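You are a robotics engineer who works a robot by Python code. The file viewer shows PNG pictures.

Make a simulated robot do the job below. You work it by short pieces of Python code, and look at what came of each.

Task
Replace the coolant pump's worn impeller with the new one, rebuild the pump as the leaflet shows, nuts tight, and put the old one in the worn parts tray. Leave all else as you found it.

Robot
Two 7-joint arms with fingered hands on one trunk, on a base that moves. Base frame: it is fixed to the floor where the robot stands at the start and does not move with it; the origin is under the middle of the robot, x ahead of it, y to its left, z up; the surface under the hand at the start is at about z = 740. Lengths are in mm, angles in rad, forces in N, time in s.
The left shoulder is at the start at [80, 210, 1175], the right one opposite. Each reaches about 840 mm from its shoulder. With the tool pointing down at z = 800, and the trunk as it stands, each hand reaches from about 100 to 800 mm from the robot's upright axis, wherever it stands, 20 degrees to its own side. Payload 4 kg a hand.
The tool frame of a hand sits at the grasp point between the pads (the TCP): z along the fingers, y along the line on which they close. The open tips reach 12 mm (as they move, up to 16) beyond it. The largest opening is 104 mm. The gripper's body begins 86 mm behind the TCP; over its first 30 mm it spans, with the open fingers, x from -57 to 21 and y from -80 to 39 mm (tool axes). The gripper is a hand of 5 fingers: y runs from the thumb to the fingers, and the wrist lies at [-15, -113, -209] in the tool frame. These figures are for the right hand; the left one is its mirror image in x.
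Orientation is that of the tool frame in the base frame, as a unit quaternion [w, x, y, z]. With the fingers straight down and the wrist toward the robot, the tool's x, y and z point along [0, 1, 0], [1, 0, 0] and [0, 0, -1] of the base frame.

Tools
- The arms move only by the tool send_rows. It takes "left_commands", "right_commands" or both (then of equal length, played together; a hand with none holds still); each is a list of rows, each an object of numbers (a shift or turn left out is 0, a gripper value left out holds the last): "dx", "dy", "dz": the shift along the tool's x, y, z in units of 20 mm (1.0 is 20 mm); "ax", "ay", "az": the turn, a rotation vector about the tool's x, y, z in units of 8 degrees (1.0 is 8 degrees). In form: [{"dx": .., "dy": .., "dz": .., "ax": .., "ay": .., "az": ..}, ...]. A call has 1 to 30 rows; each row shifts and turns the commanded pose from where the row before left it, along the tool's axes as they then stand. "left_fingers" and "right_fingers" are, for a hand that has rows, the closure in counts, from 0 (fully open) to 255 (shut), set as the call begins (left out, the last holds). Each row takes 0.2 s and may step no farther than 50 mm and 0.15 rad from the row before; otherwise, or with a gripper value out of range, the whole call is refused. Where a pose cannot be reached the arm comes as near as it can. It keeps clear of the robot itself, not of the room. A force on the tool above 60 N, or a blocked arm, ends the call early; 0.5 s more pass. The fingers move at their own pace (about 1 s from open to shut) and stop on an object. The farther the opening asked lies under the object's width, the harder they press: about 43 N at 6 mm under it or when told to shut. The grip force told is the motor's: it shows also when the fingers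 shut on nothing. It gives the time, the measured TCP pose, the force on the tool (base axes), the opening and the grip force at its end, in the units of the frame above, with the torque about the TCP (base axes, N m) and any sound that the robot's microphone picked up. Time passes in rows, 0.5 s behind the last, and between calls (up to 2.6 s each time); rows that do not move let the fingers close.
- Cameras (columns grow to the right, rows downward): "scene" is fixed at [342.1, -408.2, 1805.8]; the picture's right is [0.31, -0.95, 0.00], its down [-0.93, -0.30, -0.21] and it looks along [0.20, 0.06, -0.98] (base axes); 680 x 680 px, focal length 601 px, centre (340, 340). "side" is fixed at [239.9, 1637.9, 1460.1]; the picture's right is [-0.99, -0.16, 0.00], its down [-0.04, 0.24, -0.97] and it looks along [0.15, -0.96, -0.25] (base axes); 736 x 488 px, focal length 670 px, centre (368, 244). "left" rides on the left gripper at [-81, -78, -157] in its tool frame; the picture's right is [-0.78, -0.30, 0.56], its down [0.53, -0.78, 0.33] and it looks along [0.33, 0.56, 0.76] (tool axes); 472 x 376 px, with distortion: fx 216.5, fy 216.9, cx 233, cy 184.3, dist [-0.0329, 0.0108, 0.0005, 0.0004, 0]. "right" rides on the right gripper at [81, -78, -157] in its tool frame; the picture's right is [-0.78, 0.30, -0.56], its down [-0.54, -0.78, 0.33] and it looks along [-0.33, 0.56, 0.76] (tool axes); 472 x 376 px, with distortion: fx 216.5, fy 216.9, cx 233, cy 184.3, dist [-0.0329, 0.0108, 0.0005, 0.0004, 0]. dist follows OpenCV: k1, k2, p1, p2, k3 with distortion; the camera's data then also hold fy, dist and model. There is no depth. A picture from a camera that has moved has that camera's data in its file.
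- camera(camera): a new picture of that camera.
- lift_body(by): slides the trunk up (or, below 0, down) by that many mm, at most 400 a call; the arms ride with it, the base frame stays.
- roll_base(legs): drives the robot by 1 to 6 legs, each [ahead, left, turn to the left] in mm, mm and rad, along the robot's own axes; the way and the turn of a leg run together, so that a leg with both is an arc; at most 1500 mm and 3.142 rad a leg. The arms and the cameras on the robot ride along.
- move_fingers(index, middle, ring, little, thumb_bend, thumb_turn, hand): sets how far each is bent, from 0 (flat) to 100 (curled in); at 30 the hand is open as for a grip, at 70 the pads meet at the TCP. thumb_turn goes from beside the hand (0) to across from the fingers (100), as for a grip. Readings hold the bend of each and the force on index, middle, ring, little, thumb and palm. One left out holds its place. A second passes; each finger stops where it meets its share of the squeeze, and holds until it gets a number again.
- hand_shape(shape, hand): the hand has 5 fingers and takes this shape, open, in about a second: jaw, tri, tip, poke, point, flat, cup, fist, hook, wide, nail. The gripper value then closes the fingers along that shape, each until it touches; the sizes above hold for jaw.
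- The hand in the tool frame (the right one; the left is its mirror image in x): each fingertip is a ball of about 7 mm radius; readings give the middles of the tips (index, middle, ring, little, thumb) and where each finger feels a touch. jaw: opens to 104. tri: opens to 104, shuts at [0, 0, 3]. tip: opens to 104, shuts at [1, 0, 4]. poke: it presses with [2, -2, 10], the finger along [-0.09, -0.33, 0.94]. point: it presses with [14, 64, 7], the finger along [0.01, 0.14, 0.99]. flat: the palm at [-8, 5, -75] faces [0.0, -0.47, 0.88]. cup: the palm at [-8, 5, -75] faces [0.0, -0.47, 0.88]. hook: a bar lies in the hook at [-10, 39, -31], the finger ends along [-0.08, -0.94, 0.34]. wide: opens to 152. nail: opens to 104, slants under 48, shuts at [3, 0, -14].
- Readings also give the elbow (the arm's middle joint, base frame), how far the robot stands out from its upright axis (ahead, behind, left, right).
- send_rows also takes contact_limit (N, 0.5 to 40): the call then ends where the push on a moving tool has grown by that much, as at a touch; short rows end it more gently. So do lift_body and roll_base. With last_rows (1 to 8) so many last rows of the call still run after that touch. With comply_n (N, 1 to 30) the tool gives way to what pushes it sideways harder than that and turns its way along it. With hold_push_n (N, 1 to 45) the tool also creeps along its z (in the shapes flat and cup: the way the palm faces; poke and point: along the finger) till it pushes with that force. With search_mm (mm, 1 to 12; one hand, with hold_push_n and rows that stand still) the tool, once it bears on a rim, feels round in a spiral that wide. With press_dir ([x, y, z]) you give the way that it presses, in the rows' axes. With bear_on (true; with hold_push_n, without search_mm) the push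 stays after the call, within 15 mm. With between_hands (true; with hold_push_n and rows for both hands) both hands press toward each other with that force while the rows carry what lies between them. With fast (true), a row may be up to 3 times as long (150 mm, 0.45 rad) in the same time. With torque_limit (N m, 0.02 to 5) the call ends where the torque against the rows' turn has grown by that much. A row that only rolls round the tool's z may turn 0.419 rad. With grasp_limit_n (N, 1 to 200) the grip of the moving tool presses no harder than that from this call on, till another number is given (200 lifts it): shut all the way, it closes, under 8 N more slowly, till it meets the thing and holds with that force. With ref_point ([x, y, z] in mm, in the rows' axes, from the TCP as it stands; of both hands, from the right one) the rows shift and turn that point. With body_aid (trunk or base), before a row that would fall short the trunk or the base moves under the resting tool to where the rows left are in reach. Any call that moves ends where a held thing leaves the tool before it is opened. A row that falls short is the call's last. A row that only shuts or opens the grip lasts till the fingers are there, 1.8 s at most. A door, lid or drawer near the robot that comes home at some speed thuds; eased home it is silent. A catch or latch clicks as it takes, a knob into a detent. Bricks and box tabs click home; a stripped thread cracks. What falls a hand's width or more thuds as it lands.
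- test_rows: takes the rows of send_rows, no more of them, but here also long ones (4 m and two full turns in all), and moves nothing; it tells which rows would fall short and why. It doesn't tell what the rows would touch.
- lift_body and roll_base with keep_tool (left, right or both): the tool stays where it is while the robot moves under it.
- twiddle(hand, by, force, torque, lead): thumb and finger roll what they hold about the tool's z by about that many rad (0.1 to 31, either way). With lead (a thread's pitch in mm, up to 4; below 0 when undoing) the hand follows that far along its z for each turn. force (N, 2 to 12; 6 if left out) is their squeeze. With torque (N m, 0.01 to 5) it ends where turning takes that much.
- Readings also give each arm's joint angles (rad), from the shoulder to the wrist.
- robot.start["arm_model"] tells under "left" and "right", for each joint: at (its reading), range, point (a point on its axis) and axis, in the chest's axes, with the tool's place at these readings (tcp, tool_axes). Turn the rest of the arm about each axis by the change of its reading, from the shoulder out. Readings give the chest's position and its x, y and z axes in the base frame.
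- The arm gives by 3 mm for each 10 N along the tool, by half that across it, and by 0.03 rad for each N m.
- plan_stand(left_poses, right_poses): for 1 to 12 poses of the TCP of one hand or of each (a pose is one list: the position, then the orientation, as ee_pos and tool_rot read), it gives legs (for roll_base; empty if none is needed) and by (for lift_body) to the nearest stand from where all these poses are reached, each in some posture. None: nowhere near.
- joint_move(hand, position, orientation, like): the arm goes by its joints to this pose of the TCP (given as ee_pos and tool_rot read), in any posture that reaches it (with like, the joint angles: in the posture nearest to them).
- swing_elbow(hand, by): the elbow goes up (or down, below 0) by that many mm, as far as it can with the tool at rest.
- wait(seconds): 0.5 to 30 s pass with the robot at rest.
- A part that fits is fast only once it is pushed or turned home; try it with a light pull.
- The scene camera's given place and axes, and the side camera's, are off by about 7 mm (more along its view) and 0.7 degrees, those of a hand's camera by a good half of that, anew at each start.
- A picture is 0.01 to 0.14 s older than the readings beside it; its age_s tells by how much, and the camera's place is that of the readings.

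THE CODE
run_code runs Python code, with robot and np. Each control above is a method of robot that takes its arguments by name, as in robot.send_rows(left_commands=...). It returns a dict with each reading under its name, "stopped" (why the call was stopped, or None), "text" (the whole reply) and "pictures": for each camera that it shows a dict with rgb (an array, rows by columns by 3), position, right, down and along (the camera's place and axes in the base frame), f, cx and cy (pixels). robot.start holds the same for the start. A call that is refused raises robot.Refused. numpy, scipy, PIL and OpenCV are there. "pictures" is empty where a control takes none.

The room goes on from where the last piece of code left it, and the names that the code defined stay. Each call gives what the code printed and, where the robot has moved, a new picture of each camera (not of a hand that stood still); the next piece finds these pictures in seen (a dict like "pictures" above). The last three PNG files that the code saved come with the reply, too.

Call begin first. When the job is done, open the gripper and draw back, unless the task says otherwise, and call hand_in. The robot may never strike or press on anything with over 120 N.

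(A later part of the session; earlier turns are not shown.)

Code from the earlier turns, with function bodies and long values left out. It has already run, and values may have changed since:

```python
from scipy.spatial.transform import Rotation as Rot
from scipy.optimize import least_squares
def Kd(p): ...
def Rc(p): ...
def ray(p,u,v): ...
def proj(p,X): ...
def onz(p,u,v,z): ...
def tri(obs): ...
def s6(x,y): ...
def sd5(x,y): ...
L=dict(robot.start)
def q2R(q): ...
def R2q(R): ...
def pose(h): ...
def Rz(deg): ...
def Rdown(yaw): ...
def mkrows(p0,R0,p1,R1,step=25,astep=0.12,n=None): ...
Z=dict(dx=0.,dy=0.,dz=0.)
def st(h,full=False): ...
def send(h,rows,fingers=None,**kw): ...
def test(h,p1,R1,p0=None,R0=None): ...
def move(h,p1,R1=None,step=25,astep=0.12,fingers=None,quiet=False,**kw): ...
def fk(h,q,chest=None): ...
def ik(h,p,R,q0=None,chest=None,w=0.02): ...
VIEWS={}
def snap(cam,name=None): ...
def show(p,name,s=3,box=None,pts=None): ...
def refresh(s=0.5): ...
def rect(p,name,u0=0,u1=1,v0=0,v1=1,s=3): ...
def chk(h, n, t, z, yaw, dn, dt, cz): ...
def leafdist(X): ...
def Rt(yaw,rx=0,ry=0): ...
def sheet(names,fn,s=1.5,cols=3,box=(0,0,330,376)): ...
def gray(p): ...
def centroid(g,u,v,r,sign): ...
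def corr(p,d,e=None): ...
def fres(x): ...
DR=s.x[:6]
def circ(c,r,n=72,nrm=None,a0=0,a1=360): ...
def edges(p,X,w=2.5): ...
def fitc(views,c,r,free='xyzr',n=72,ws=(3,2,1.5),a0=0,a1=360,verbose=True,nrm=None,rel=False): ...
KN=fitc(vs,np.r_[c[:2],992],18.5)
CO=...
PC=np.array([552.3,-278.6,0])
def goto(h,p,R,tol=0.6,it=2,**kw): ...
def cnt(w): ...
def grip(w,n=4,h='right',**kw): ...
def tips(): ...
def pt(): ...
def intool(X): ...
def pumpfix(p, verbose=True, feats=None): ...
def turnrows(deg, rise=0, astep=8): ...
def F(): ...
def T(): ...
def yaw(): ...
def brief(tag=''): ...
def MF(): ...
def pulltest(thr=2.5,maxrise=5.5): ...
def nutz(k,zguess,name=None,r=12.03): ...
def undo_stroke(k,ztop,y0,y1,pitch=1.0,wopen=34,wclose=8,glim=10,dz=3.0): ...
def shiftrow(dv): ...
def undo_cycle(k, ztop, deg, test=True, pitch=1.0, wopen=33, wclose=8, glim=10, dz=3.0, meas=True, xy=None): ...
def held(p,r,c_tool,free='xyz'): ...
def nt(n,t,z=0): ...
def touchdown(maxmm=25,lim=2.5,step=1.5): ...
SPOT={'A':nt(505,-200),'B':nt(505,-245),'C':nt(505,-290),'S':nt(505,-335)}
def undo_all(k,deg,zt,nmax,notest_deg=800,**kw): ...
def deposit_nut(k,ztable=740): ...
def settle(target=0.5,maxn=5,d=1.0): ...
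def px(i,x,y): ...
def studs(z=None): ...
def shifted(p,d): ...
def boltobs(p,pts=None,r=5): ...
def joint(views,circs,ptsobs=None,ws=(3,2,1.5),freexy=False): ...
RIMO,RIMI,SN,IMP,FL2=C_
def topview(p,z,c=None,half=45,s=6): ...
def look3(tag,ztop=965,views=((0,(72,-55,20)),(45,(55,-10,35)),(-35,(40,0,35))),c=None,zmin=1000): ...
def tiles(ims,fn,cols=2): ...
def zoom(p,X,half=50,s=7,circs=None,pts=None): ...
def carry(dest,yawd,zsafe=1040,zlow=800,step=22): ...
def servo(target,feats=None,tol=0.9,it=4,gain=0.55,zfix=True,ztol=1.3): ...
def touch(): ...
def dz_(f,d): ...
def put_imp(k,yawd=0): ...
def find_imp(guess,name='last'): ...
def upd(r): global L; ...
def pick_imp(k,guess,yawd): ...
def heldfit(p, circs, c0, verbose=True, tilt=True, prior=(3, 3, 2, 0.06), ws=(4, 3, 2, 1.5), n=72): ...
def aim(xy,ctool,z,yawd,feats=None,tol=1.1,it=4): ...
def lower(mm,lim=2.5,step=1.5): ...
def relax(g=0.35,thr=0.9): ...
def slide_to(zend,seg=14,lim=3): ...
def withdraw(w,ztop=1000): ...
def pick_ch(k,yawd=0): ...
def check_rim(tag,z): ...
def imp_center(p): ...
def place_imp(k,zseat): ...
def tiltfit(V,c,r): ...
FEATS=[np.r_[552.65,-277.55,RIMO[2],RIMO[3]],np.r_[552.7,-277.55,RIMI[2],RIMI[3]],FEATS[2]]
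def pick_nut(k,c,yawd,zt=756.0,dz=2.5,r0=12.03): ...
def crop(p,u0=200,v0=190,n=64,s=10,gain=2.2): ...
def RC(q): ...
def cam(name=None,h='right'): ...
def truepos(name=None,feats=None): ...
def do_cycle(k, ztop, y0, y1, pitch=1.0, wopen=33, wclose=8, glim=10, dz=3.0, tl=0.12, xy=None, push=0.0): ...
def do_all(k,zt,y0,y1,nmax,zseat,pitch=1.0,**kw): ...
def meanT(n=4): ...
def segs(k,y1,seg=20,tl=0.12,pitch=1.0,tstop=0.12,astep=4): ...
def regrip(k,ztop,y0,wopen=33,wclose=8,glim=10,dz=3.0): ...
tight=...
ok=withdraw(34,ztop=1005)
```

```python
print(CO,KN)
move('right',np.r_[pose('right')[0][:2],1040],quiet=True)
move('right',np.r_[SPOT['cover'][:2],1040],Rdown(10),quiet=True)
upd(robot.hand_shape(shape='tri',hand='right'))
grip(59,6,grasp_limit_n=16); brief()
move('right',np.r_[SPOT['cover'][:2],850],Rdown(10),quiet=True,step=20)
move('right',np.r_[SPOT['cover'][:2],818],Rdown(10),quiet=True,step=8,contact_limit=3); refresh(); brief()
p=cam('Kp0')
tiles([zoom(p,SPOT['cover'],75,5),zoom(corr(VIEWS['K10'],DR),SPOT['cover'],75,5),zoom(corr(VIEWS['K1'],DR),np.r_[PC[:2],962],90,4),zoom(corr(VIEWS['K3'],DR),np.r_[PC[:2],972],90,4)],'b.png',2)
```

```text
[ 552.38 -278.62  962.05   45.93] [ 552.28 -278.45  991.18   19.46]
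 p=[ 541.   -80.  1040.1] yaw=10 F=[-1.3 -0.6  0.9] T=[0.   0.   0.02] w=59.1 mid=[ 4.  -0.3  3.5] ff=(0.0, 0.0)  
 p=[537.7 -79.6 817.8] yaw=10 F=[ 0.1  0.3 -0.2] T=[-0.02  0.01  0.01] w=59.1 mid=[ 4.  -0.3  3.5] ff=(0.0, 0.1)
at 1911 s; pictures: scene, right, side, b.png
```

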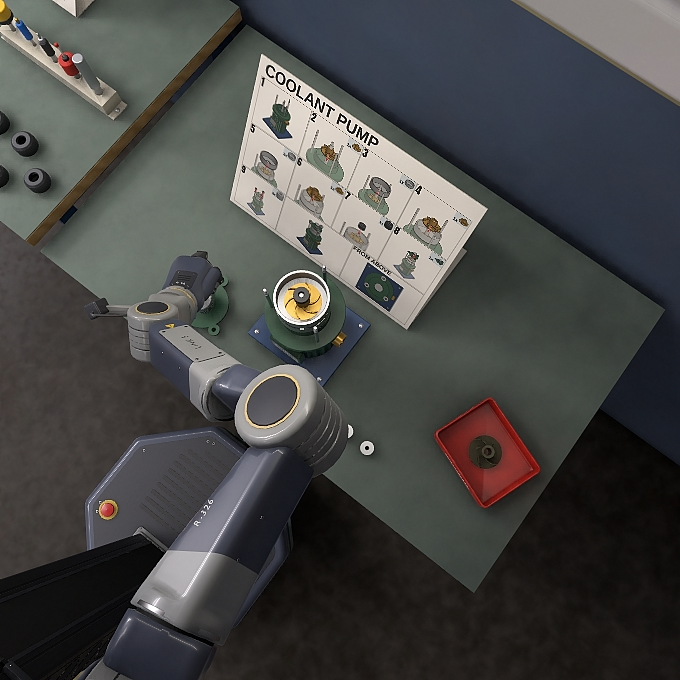

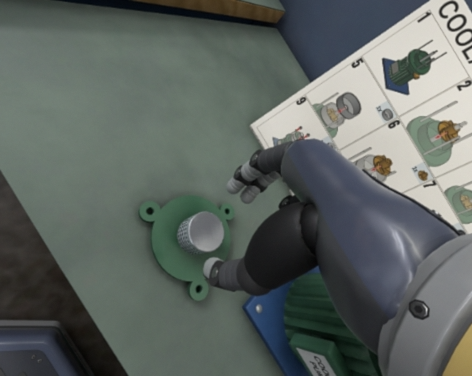

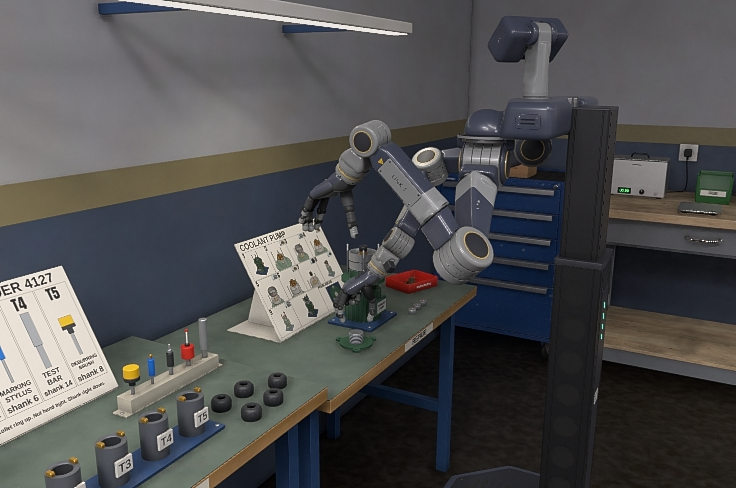

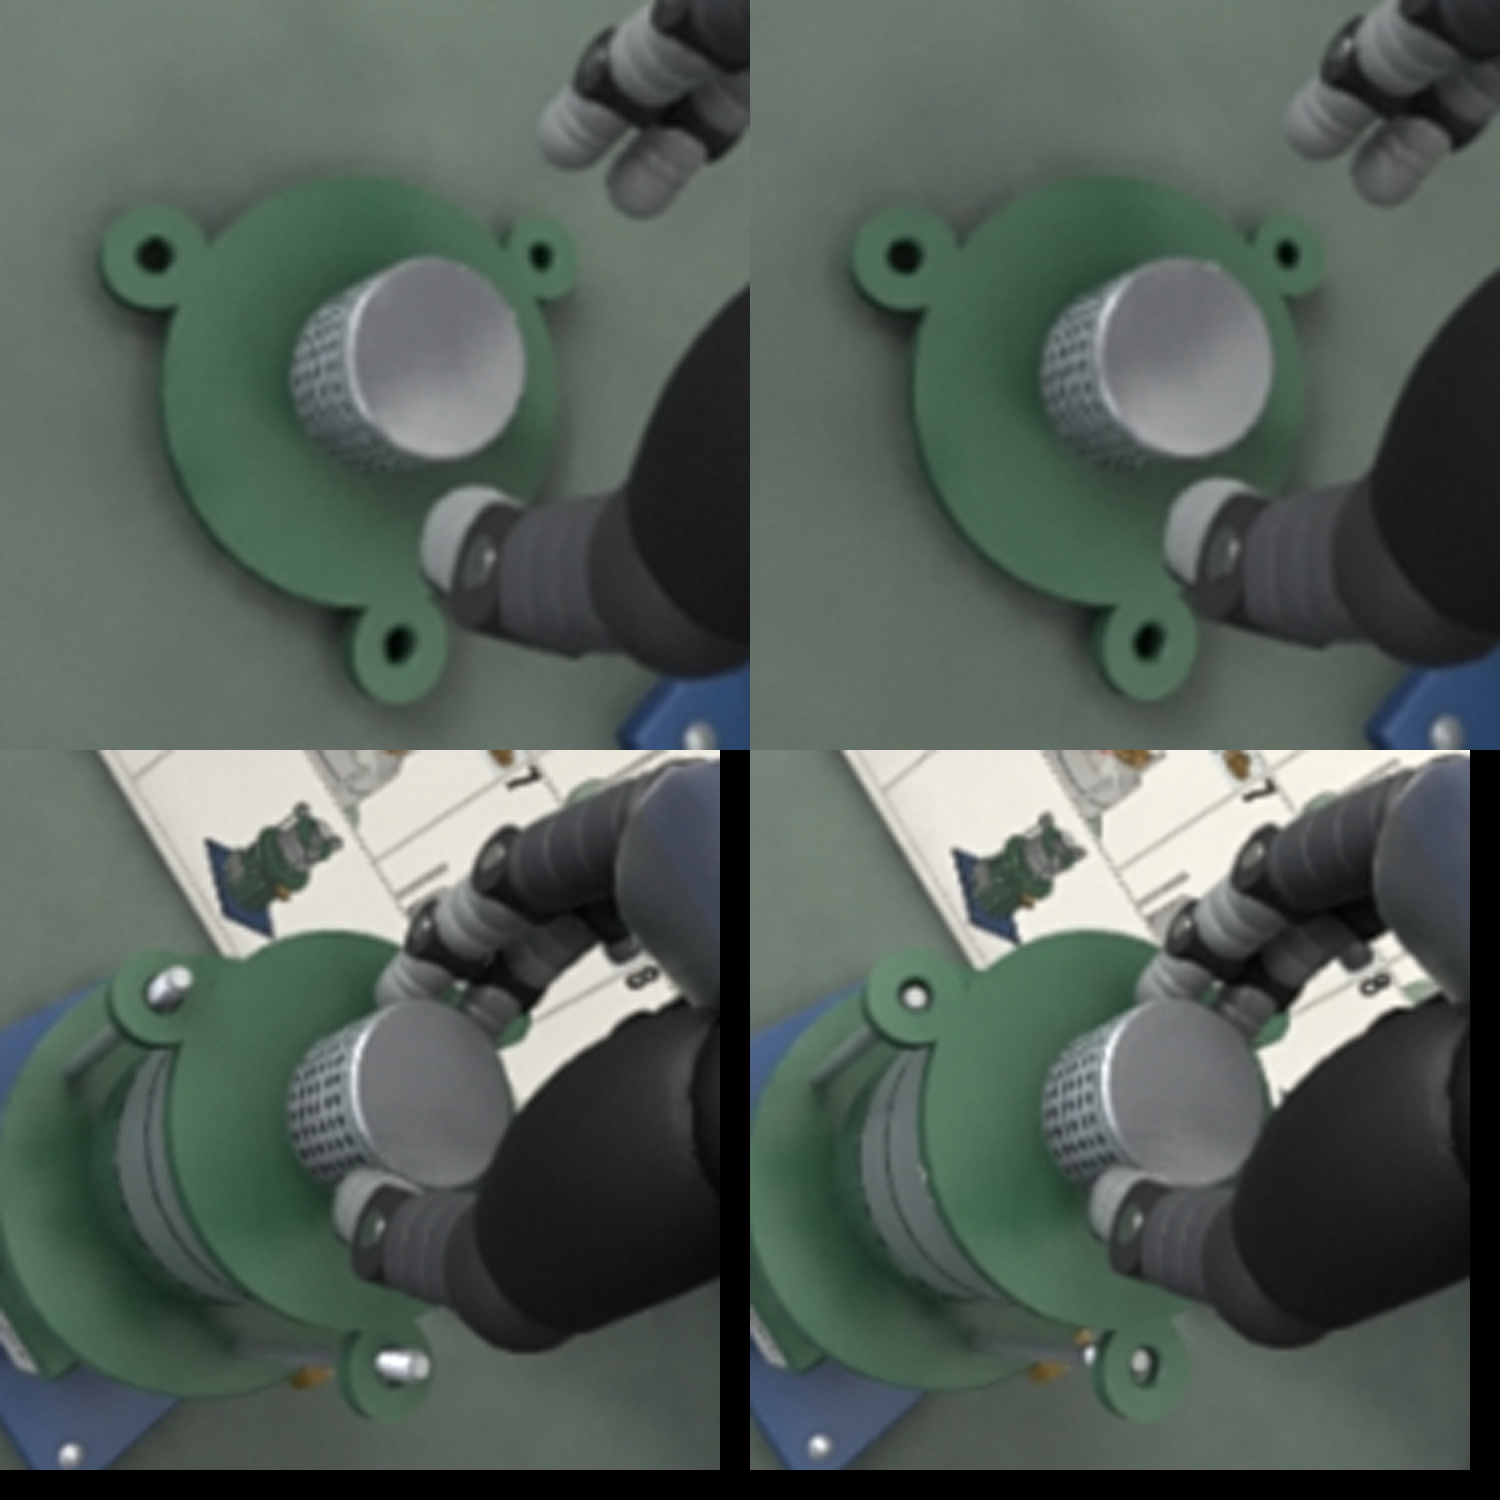

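```python
SA=np.radians([100.3,-19.7,-139.7]); SR=53.7
ez=748.63
for a_ in SA:
    c=np.r_[SPOT['cover'][:2]+SR*np.array([np.cos(a_),np.sin(a_)]),ez]
    h=fitc([p],c,4.0,'xyr',ws=(3,2,1.5),n=36); o=fitc([p],h[:3],10.5,'xyr',ws=(2,1.5,1.5),n=48)
fitc([p],SPOT['cover'],45.93,'xyr'); fitc([p],np.r_[SPOT['cover'][:2],ez+29.1],19.46,'xyz')
```

```text
fit [529.44 -25.8  748.63   3.61] med 0.1 n 36
fit [529.63 -26.35 748.63  10.49] med 0.1 n 27
fit [590.55 -97.17 748.63   3.33] med 0.05 n 36
fit [590.86 -97.87 748.63  10.44] med 0.07 n 25
fit [ 498.21 -114.3   748.63    3.42] med 0.08 n 36
fit [ 498.26 -114.74  748.63   10.51] med 0.07 n 37
fit [539.62 -79.6  748.63  46.24] med 0.08 n 44
fit [537.8  -77.85 781.2   19.46] med 0.1 n 62
at 1911 s; pictures: none, as the robot has not moved
```

```python
def cover_pts():
    P=[];
    th=np.radians(np.arange(0,360,4.0)); keep=np.all([abs((th-a+np.pi)%(2*np.pi)-np.pi)>np.radians(11) for a in SA],0)
    P.append((circ([0,0,0],45.9,90),keep))
    for a in SA:
        c=np.r_[SR*np.cos(a),SR*np.sin(a),0]; e=circ(c,10.4,30); P.append((e,np.linalg.norm(e[:,:2],axis=1)>48.5))
    P.append((circ([0,0,29.1],19.46,60),np.ones(60,bool)))
    return P
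CP=cover_pts()
def covT(x,X): return x[:3]+X@Rot.from_rotvec(x[3:6]).as_matrix().T
def coverfit(views,x0,ws=(4,3,2,1.5),prior=(5,5,5,0.05,0.05,0.1),verbose=True):
    x=np.array(x0,float)
    for w in ws:
        ed=[[edges(p,covT(x,X),w) for X,k in CP] for p in views]
        def f(y):
            return np.concatenate([(((proj(p,covT(y,X))-e[0])*e[1]).sum(1)*np.sqrt(np.minimum(e[3],40)/40))[e[2]&k] for p,E in zip(views,ed) for (X,k),e in zip(CP,E)]+[0.3*(y-x0)/np.array(prior)])
        s=least_squares(f,x,loss='cauchy',f_scale=0.35,x_scale=[1,1,1,.02,.02,.02]); x=s.x
    if verbose: print('cover',x[:3],'rot deg',np.degrees(x[3:]),'med',round(float(np.median(abs(s.fun))),2),len(s.fun))
    return x
def covdots(x): return np.vstack([covT(x,X)[k] for X,k in CP])
xk=coverfit([p],np.r_[538.6,-78.9,751,0,0,0],prior=(5,5,5,0.003,0.003,0.1))
r=move('right',np.r_[xk[:2],795],Rdown(10),quiet=True,step=5,contact_limit=3)
r=move('right',np.r_[xk[:2],773.5],Rdown(10),quiet=True,step=3,contact_limit=2.5); refresh(); brief('at strainer')
p=cam('Kp1'); xk=coverfit([p],xk,prior=(5,5,5,0.003,0.003,0.1)); a,R=p['pose']; print('in tool',(xk[:3]-a)@R)
tiles([zoom(p,xk[:3],90,4,pts=covdots(xk))],'a.png',1)
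```

```text
cover [539.   -79.14 749.88] rot deg [-0.64 -0.11  0.06] med 0.11 162
at strainer p=[540.5 -79.6 775.7] yaw=10 F=[-0.2 -0.1  0.7] T=[-0.03  0.   -0.02] w=59.1 mid=[ 4.  -0.3  3.5] ff=(0.1, 0.1)  
cover [538.65 -77.67 749.25] rot deg [-0.62 -0.27  0.19] med 0.14 147
in tool [ 1.66 -1.58 26.12]
at 1915 s; pictures: scene, right, side, a.png
```

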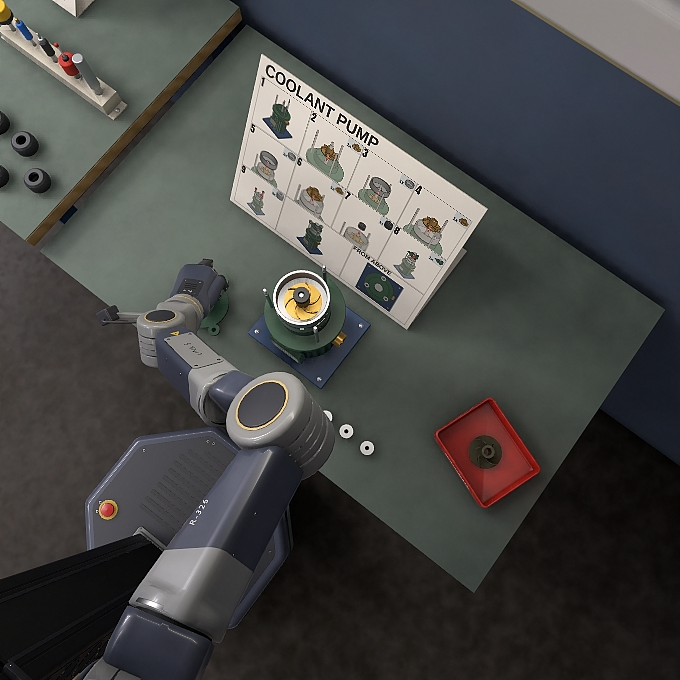

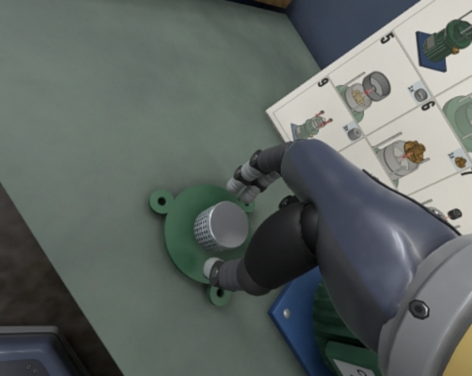

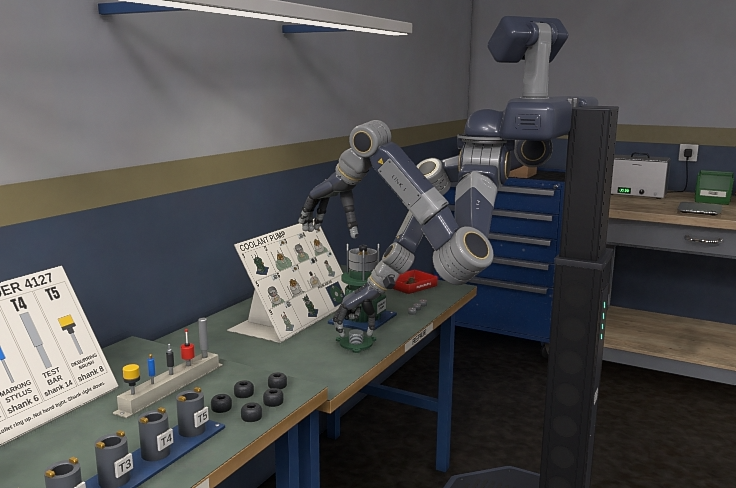

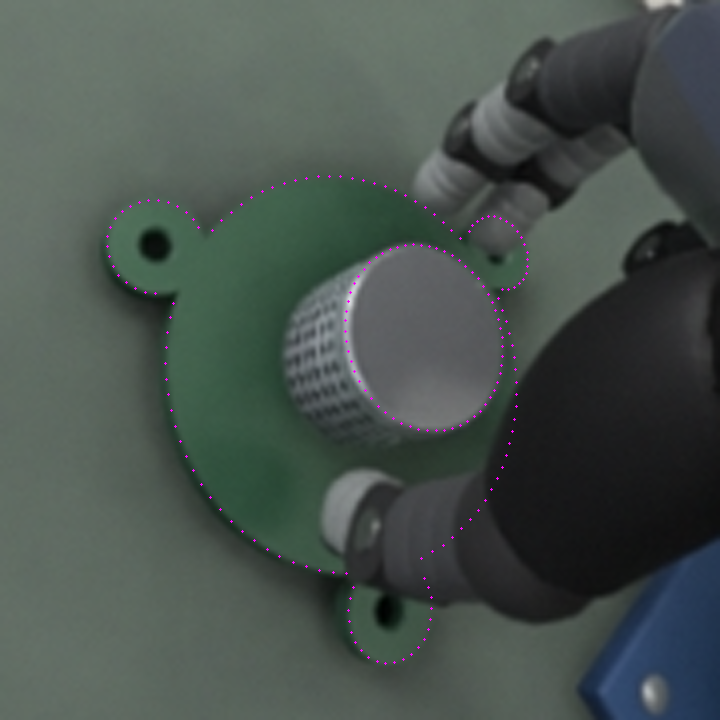

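```python
for i in range(3):
    t=(xk[:3]-a)@R; e=R@(t-[0,0.3,22.5])
    if np.linalg.norm(e[:2])<1.2 and abs(e[2])<1.8: break
    send('right',[shiftrow(e*0.7),Z,Z,Z]); p=cam('Kp1'); xk=coverfit([p],xk,prior=(5,5,5,0.003,0.003,0.1)); a,R=p['pose']; print('in tool',(xk[:3]-a)@R)
send('right',[Z]*12,fingers=cnt(21),grasp_limit_n=18); brief('grip'); touch()
p=cam('Kp2'); xk=coverfit([p],xk,prior=(5,5,5,0.003,0.003,0.1)); a,R=p['pose']; print('in tool',(xk[:3]-a)@R)
send('right',[dict(dz=-0.15)]*4+[dict(dz=-0.4)]*5+[Z]*4); brief('up'); touch()
p2=cam('Kp3'); a2,R2=p2['pose']; x2=coverfit([p2],np.r_[a2+R2@((xk[:3]-a)@R),xk[3:]]); print('in tool',(x2[:3]-a2)@R2)
tiles([zoom(p2,x2[:3],90,4,pts=covdots(x2))],'a.png',1)
```

```text
cover [537.8  -78.19 748.61] rot deg [-0.56 -0.32  0.14] med 0.13 141
in tool [ 0.61  0.49 23.4 ]
grip p=[537.5 -79.2 772.5] yaw=10 F=[ 1.  -0.2  0.1] T=[-0.01 -0.02 -0.04] w=30.2 mid=[ 4.2 -0.8  3.2] ff=(9.8, 15.7)  
['right_touch: [[7.8, 18.0, 4.2], [-7.1, 17.9, 4.1], -, -, [0.9, -18.3, 2.4]]']
cover [537.15 -78.27 748.41] rot deg [-0.5  -0.17  0.41] med 0.16 151
in tool [ 0.85 -0.56 23.53]
up p=[537.9 -79.4 824.2] yaw=10 F=[ 0.5 -0.7 -3.9] T=[0.01 0.   0.02] w=29.9 mid=[ 4.5 -0.7  3. ] ff=(9.0, 15.9)  
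['right_touch: [[8.3, 17.5, 3.6], [-7.9, 17.3, 3.9], -, -, [-0.7, -19.1, 1.8]]']
cover [536.57 -79.06 800.03] rot deg [-0.31 -0.05  1.02] med 0.16 144
in tool [ 1.   -0.81 23.65]
at 1922 s; pictures: scene, right, side, a.png
```

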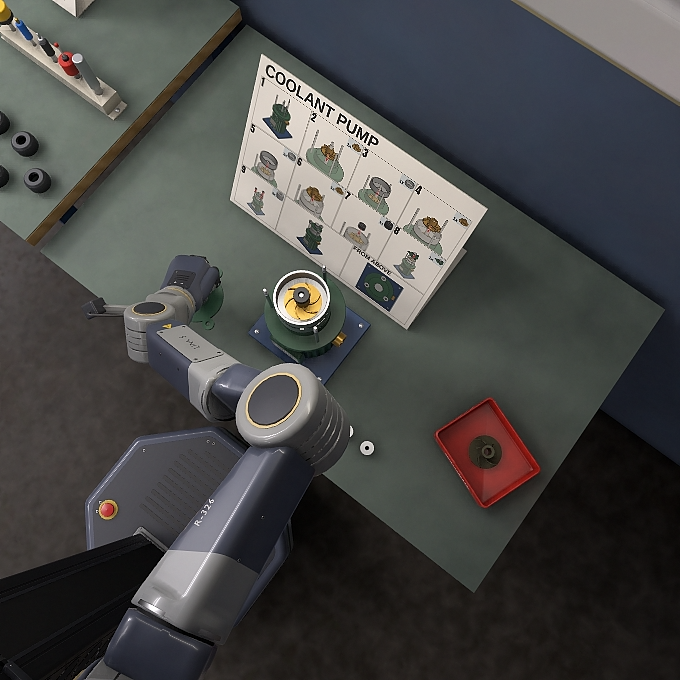

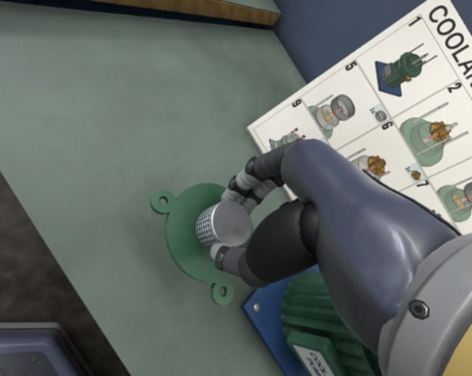

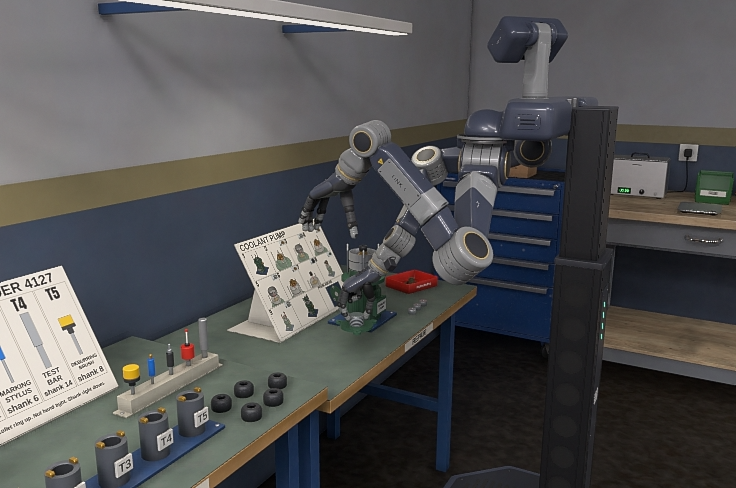

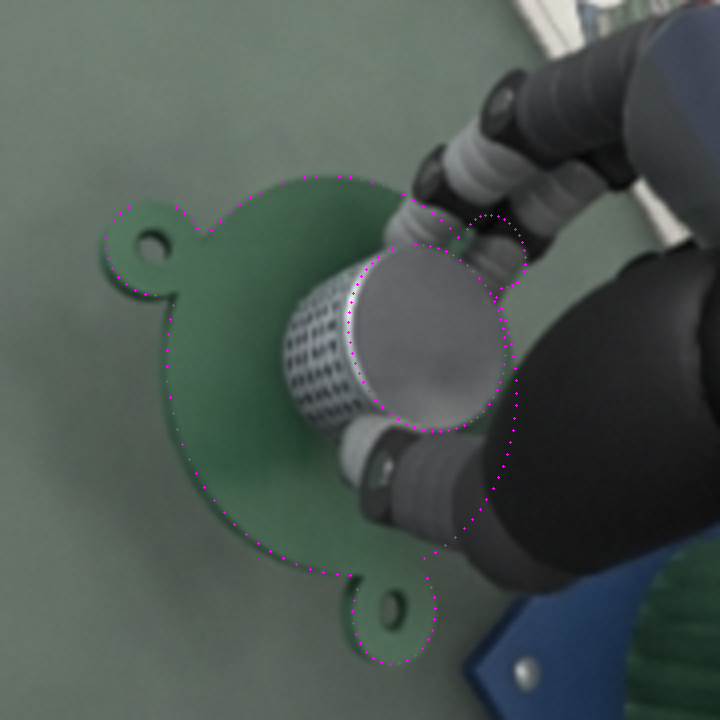

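```python
KT=(x2[:3]-a2)@R2; KR=R2.T@Rot.from_rotvec(x2[3:]).as_matrix()
move('right',np.r_[pose('right')[0][:2],1045],quiet=True,step=18)
R=Rdown(9.2); tgt=np.r_[PC[:2],0]-np.r_[(R@KT)[:2],0]
move('right',tgt+[0,0,1045],R,quiet=True,step=15)
move('right',tgt+[0,0,1012],R,quiet=True,step=5,contact_limit=3); refresh(); brief()
def covnow(name,feats=None):
    global KT,KR
    p=pumpfix(cam(name),verbose=False,feats=feats); a,R=p['pose']; a=a+p['d']
    x=coverfit([p],np.r_[a+R@KT,Rot.from_matrix(R@KR).as_rotvec()],ws=(3,2,1.5),prior=(2,2,0.5,0.02,0.02,0.05))
    print(' shift',p['d'],'in tool',(x[:3]-a)@R,'tcp',a)
    return x,p
x,p=covnow('Kq')
studs=[np.r_[PC[:2]+SR*np.array([np.cos(a_),np.sin(a_)]),971.3,3] for a_ in SA]
tiles([zoom(p,x[:3]-[0,0,15],100,4),zoom(p,x[:3]-[0,0,15],100,4,pts=covdots(x),circs=FEATS+studs)],'a.png',2)
```

```text
p=[ 554.4 -279.5 1011.5] yaw=9 F=[-0.1 -0.4 -4.7] T=[-0.01  0.02  0.02] w=29.2 mid=[ 4.8 -1.   3. ] ff=(9.9, 17.0)  
cover [ 553.85 -278.3   986.06] rot deg [-1.03  0.59  0.7 ] med 0.18 135
 shift [-0.67 -0.53 -2.6 ] in tool [ 1.5  -0.6  24.26] tcp [ 554.79 -279.65 1010.31]
at 1931 s; pictures: scene, right, side, a.png
```

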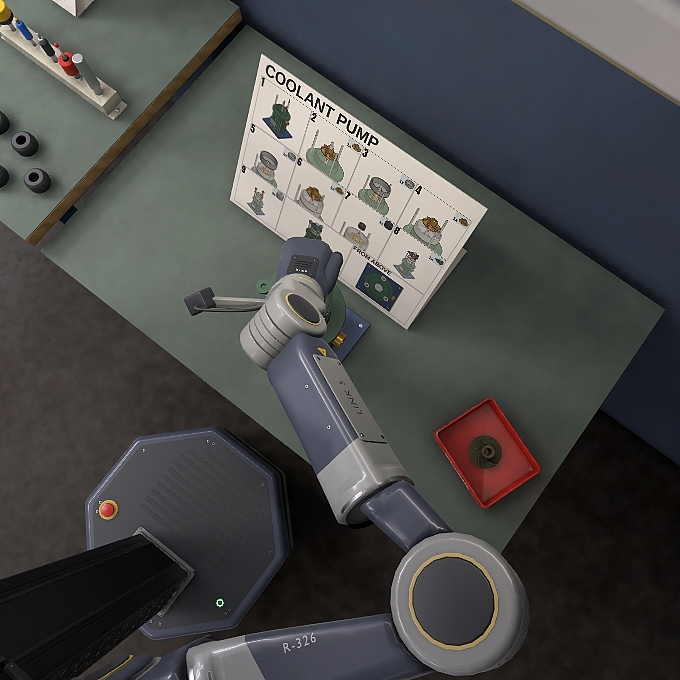

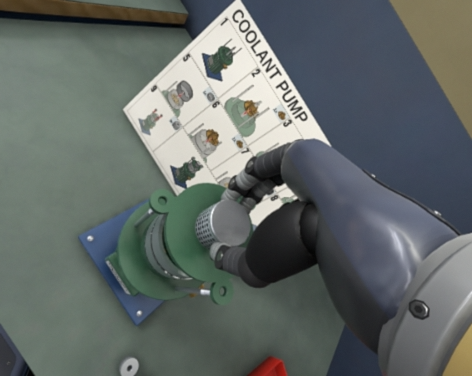

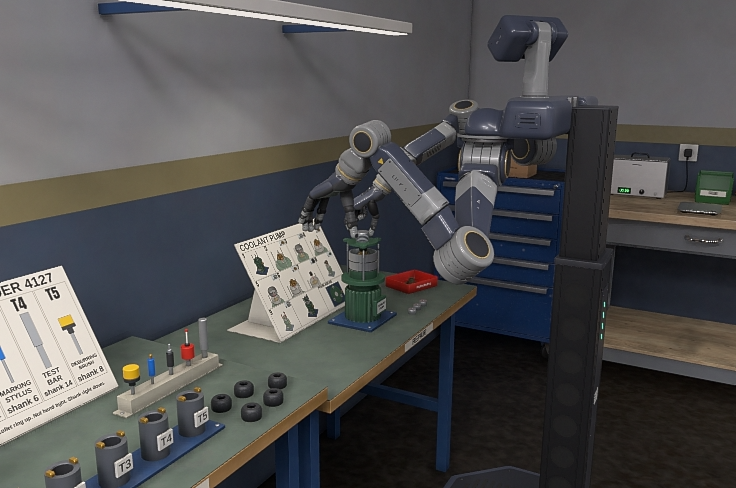

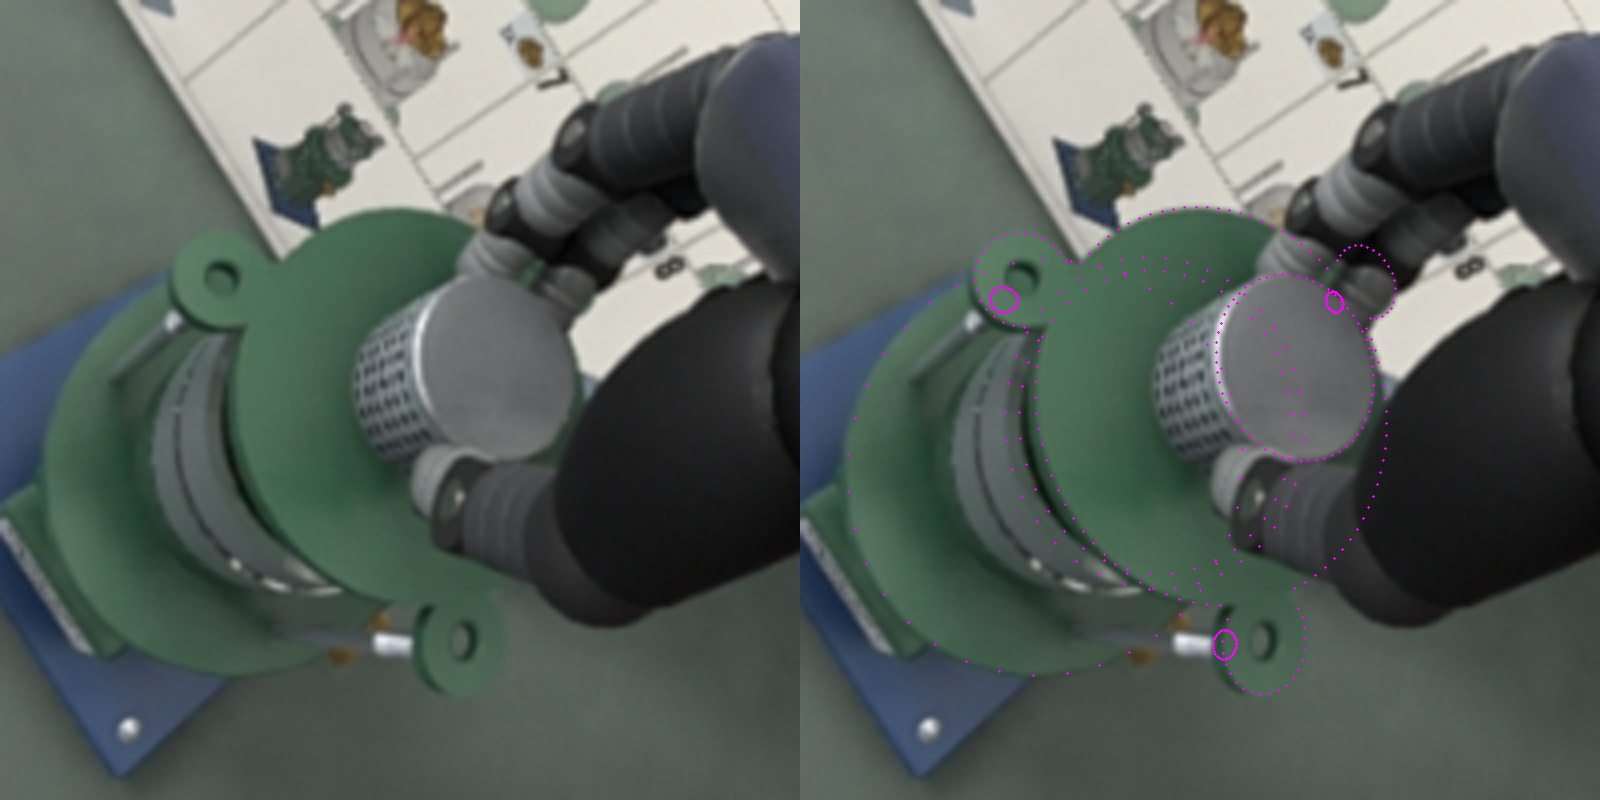

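```python
def covcorr(x,dz=0,g=0.75,tilt=0.5):
    R=pose('right')[1]; e=np.r_[(PC[:2]-x[:2])*g,dz]
    row=shiftrow(e); w=R.T@(-x[3:6]*[tilt,tilt,g]); w=np.degrees(w)/8
    row.update(ax=float(w[0]),ay=float(w[1]),az=float(w[2]))
    return send('right',[row,Z,Z,Z],ref_point=[float(v) for v in KT])
covcorr(x,0); lower(6.5,lim=2.5,step=1.0); refresh()
x,p=covnow('Kr')
tiles([zoom(p,x[:3]-[0,0,15],100,4),zoom(p,x[:3]-[0,0,15],100,4,pts=covdots(x),circs=FEATS+studs)],'a.png',2)
for n in ('K2','K3','K4'):
    q=pumpfix(corr(VIEWS[n],DR),verbose=False,feats=[RIMO,RIMI,FEATS[2]]); a,R=q['pose']; a=a+q['d']
    print(n,q['d']); coverfit([q],np.r_[a+R@np.array([0,0,23.]),0,0,0],ws=(3,2,1.5),prior=(2,2,1.5,0.02,0.02,0.05))
```

```text
lower free p=[ 553.9 -281.  1006.3] yaw=9 F=[ 0.   0.3 -3.4] T=[-0.01  0.03 -0.01] w=29.4 mid=[ 3.9 -0.5  3.6] ff=(9.7, 17.3)  
cover [ 551.89 -280.29  980.97] rot deg [-1.36  0.77  0.45] med 0.15 145
 shift [-0.61 -0.65 -2.38] in tool [ 1.09 -0.61 24.29] tcp [ 552.62 -281.29 1005.26]
K2 [-0.43 -0.28  0.06]
cover [ 551.51 -278.44  971.28] rot deg [-1.6  -0.2   0.03] med 0.17 135
K3 [-0.   -0.14 -0.3 ]
cover [ 550.73 -278.84  976.64] rot deg [-1.77 -0.66 -0.36] med 0.19 142
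K4 [-0.88 -0.25 -1.05]
cover [ 549.34 -279.23  981.8 ] rot deg [-0.31 -0.02  0.75] med 0.14 147
at 1935 s; pictures: scene, right, side, a.png
```

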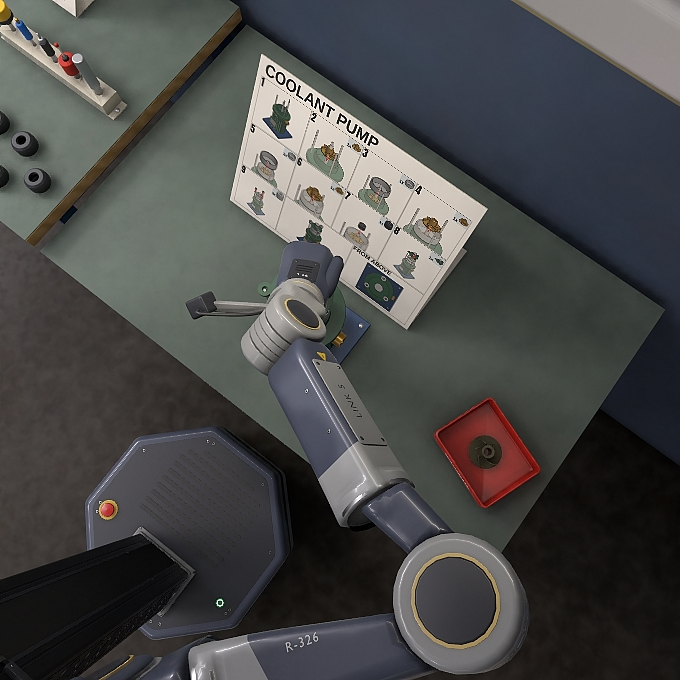

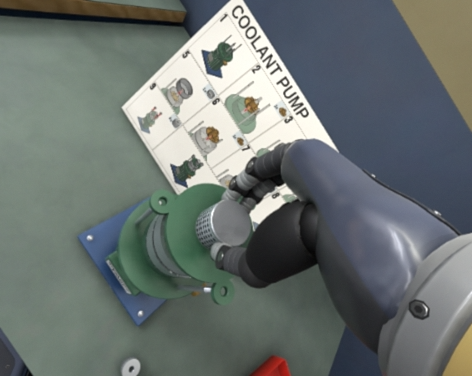

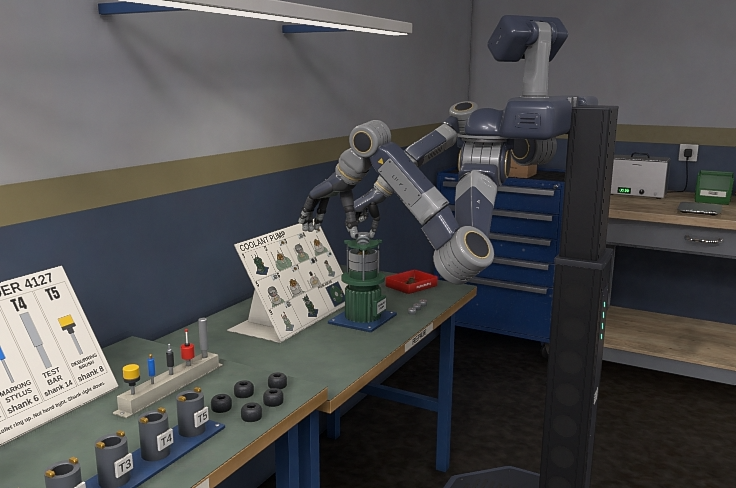

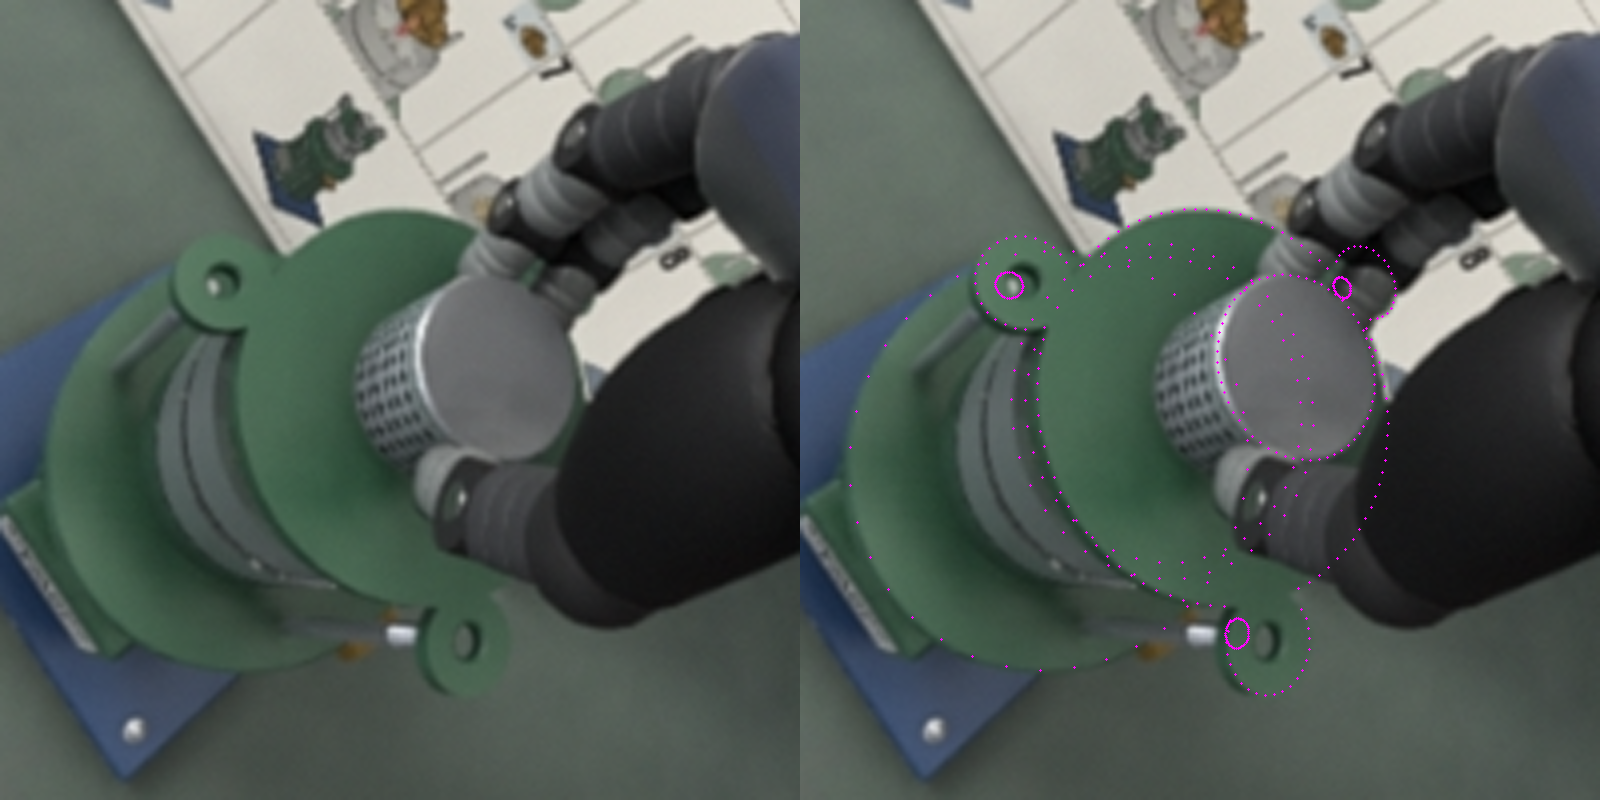

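```python
ktg=np.array([551.8,-278.5])
for i in range(4):
    e=ktg-x[:2]
    if np.linalg.norm(e)<0.8 and abs(np.degrees(x[5]))<0.6: break
    xx=x.copy(); xx[:2]=PC[:2]-e; covcorr(xx,0,g=0.6,tilt=0); refresh(); x,p=covnow('Ks')
t=lower(14,lim=2.5,step=0.7); touch(); refresh(); x,p=covnow('Kt')
tiles([zoom(p,x[:3]-[0,0,15],100,5)],'a.png',1)
```

```text
cover [ 552.79 -278.8   978.43] rot deg [-0.67  0.06 -0.49] med 0.17 140
 shift [-0.92  0.56 -2.17] in tool [ 1.14 -0.51 24.73] tcp [ 553.41 -280.04 1003.16]
cover [ 552.7  -278.65  978.93] rot deg [-0.68  0.18 -0.49] med 0.16 145
 shift [-0.96  0.68 -1.82] in tool [ 1.18 -0.56 24.57] tcp [ 553.37 -279.92 1003.49]
cover [ 552.05 -278.78  977.99] rot deg [-0.86  0.39  0.09] med 0.16 141
 shift [-0.06  0.18 -5.36] in tool [ 1.16 -0.55 24.62] tcp [ 552.78 -279.98 1002.61]
lower free p=[ 553.3 -278.7  992.5] yaw=9 F=[ 0.1 -0.8 -4.1] T=[ 0.   -0.02  0.01] w=28.4 mid=[ 4.2 -0.7  3.7] ff=(9.1, 16.2)  
['right_touch: [[9.2, 17.6, 4.1], [-7.5, 17.4, 4.9], -, -, [1.2, -19.2, 2.0]]']
cover [ 551.7  -278.87  967.3 ] rot deg [-1.31  0.5   0.14] med 0.14 147
 shift [ 0.25 -1.33 -0.36] in tool [ 1.26 -0.55 24.61] tcp [ 552.44 -280.19  991.91]
at 1945 s; pictures: scene, right, side, a.png
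```

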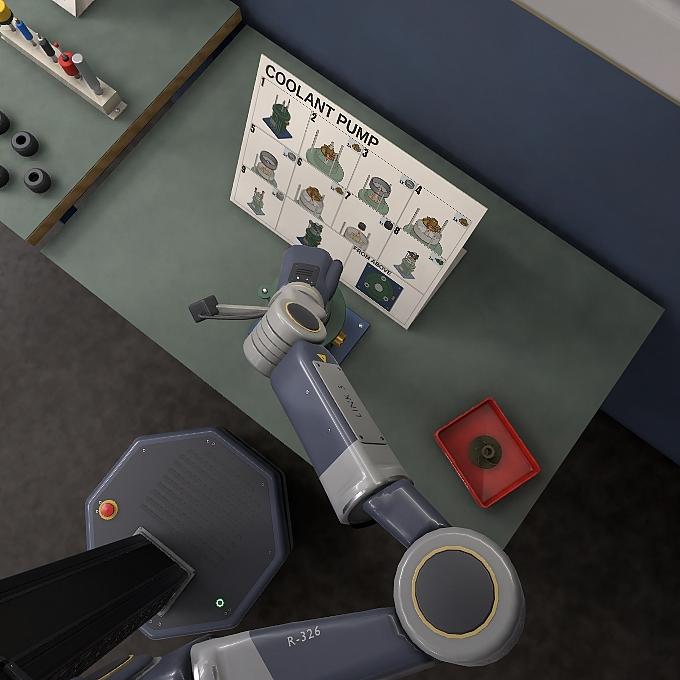

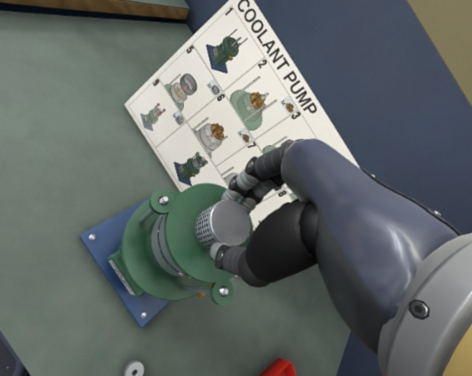

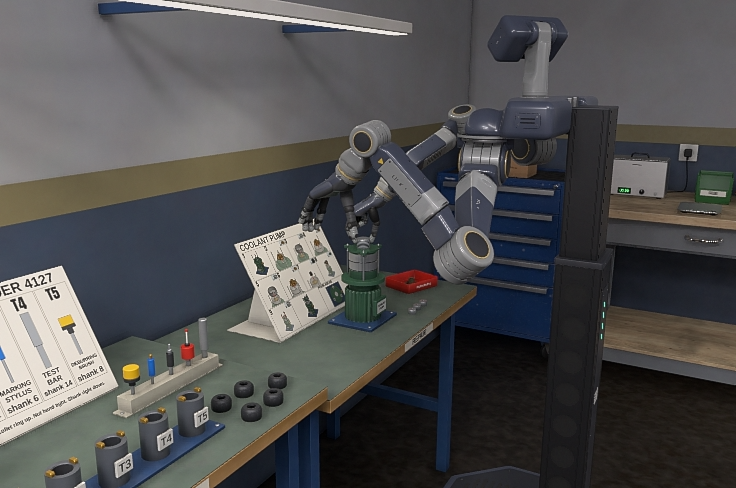

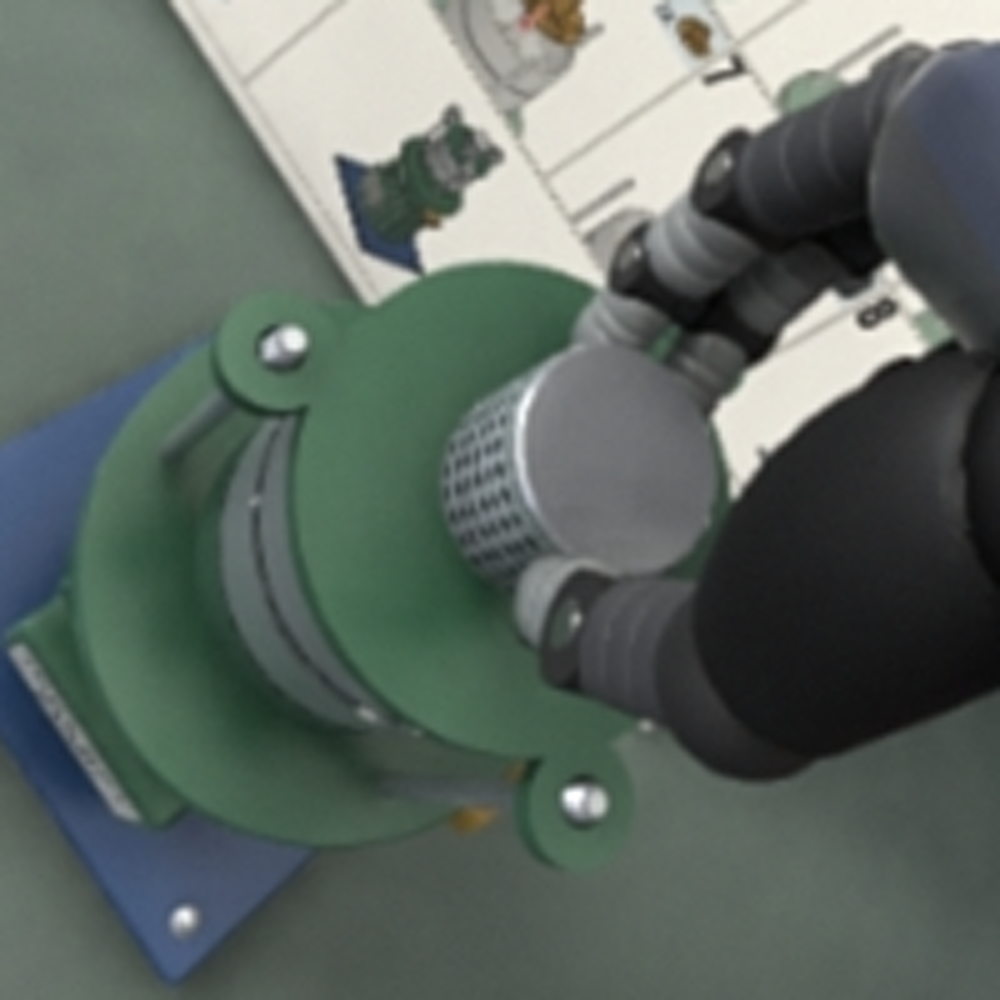

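```python
send('right',[shiftrow([0.4,0.8,0])]+[Z]*3); brief('shift')
t=lower(11,lim=3.5,step=0.7); relax(); settle(3,8,0.8); touch(); refresh(); x,p=covnow('Ku')
q=pumpfix(corr(VIEWS['K1'],DR),verbose=False,feats=[RIMO,RIMI,FEATS[2]]); a,R=q['pose']; a=a+q['d']
print('K1',q['d']); coverfit([q],np.r_[a+R@np.array([0,0,23.]),0,0,0],ws=(3,2,1.5),prior=(2,2,1.5,0.02,0.02,0.05))
tiles([zoom(p,np.r_[PC[:2],950],95,4),zoom(q,np.r_[PC[:2],950],95,4)],'a.png',2)
```

```text
shift p=[ 551.7 -278.7  992.3] yaw=9 F=[ 0.  -0.3 -4.9] T=[0.01 0.03 0.02] w=28.4 mid=[ 4.2 -0.7  3.7] ff=(9.2, 16.2)  
lower TOUCH p=[ 552.9 -279.1  987.9] yaw=9 F=[ 1.6 -1.6 -3.4] T=[ 0.01 -0.08  0.03] w=28.7 mid=[ 4.2 -0.7  3.7] ff=(10.5, 16.8)  
settled p=[ 553.4 -279.   987. ] yaw=9 F=[ 0.3 -0.8  3.6] T=[ 0.05 -0.05 -0.03] w=29.1 mid=[ 4.5 -1.1  3.7] ff=(10.1, 17.5)  
['right_touch: [[8.0, 18.7, 4.0], [-6.9, 17.0, 4.3], -, -, [2.0, -18.6, 2.3]]']
cover [ 551.49 -278.22  962.92] rot deg [-0.64  0.2   0.08] med 0.15 135
 shift [ 0.47 -0.13 -0.42] in tool [ 1.48 -0.41 24.03] tcp [ 552.04 -279.76  986.95]
K1 [-0.9  -0.19 -0.31]
cover [ 550.91 -279.16  962.23] rot deg [-0.31 -0.01  0.2 ] med 0.15 149
at 1954 s; pictures: scene, right, side, a.png
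```

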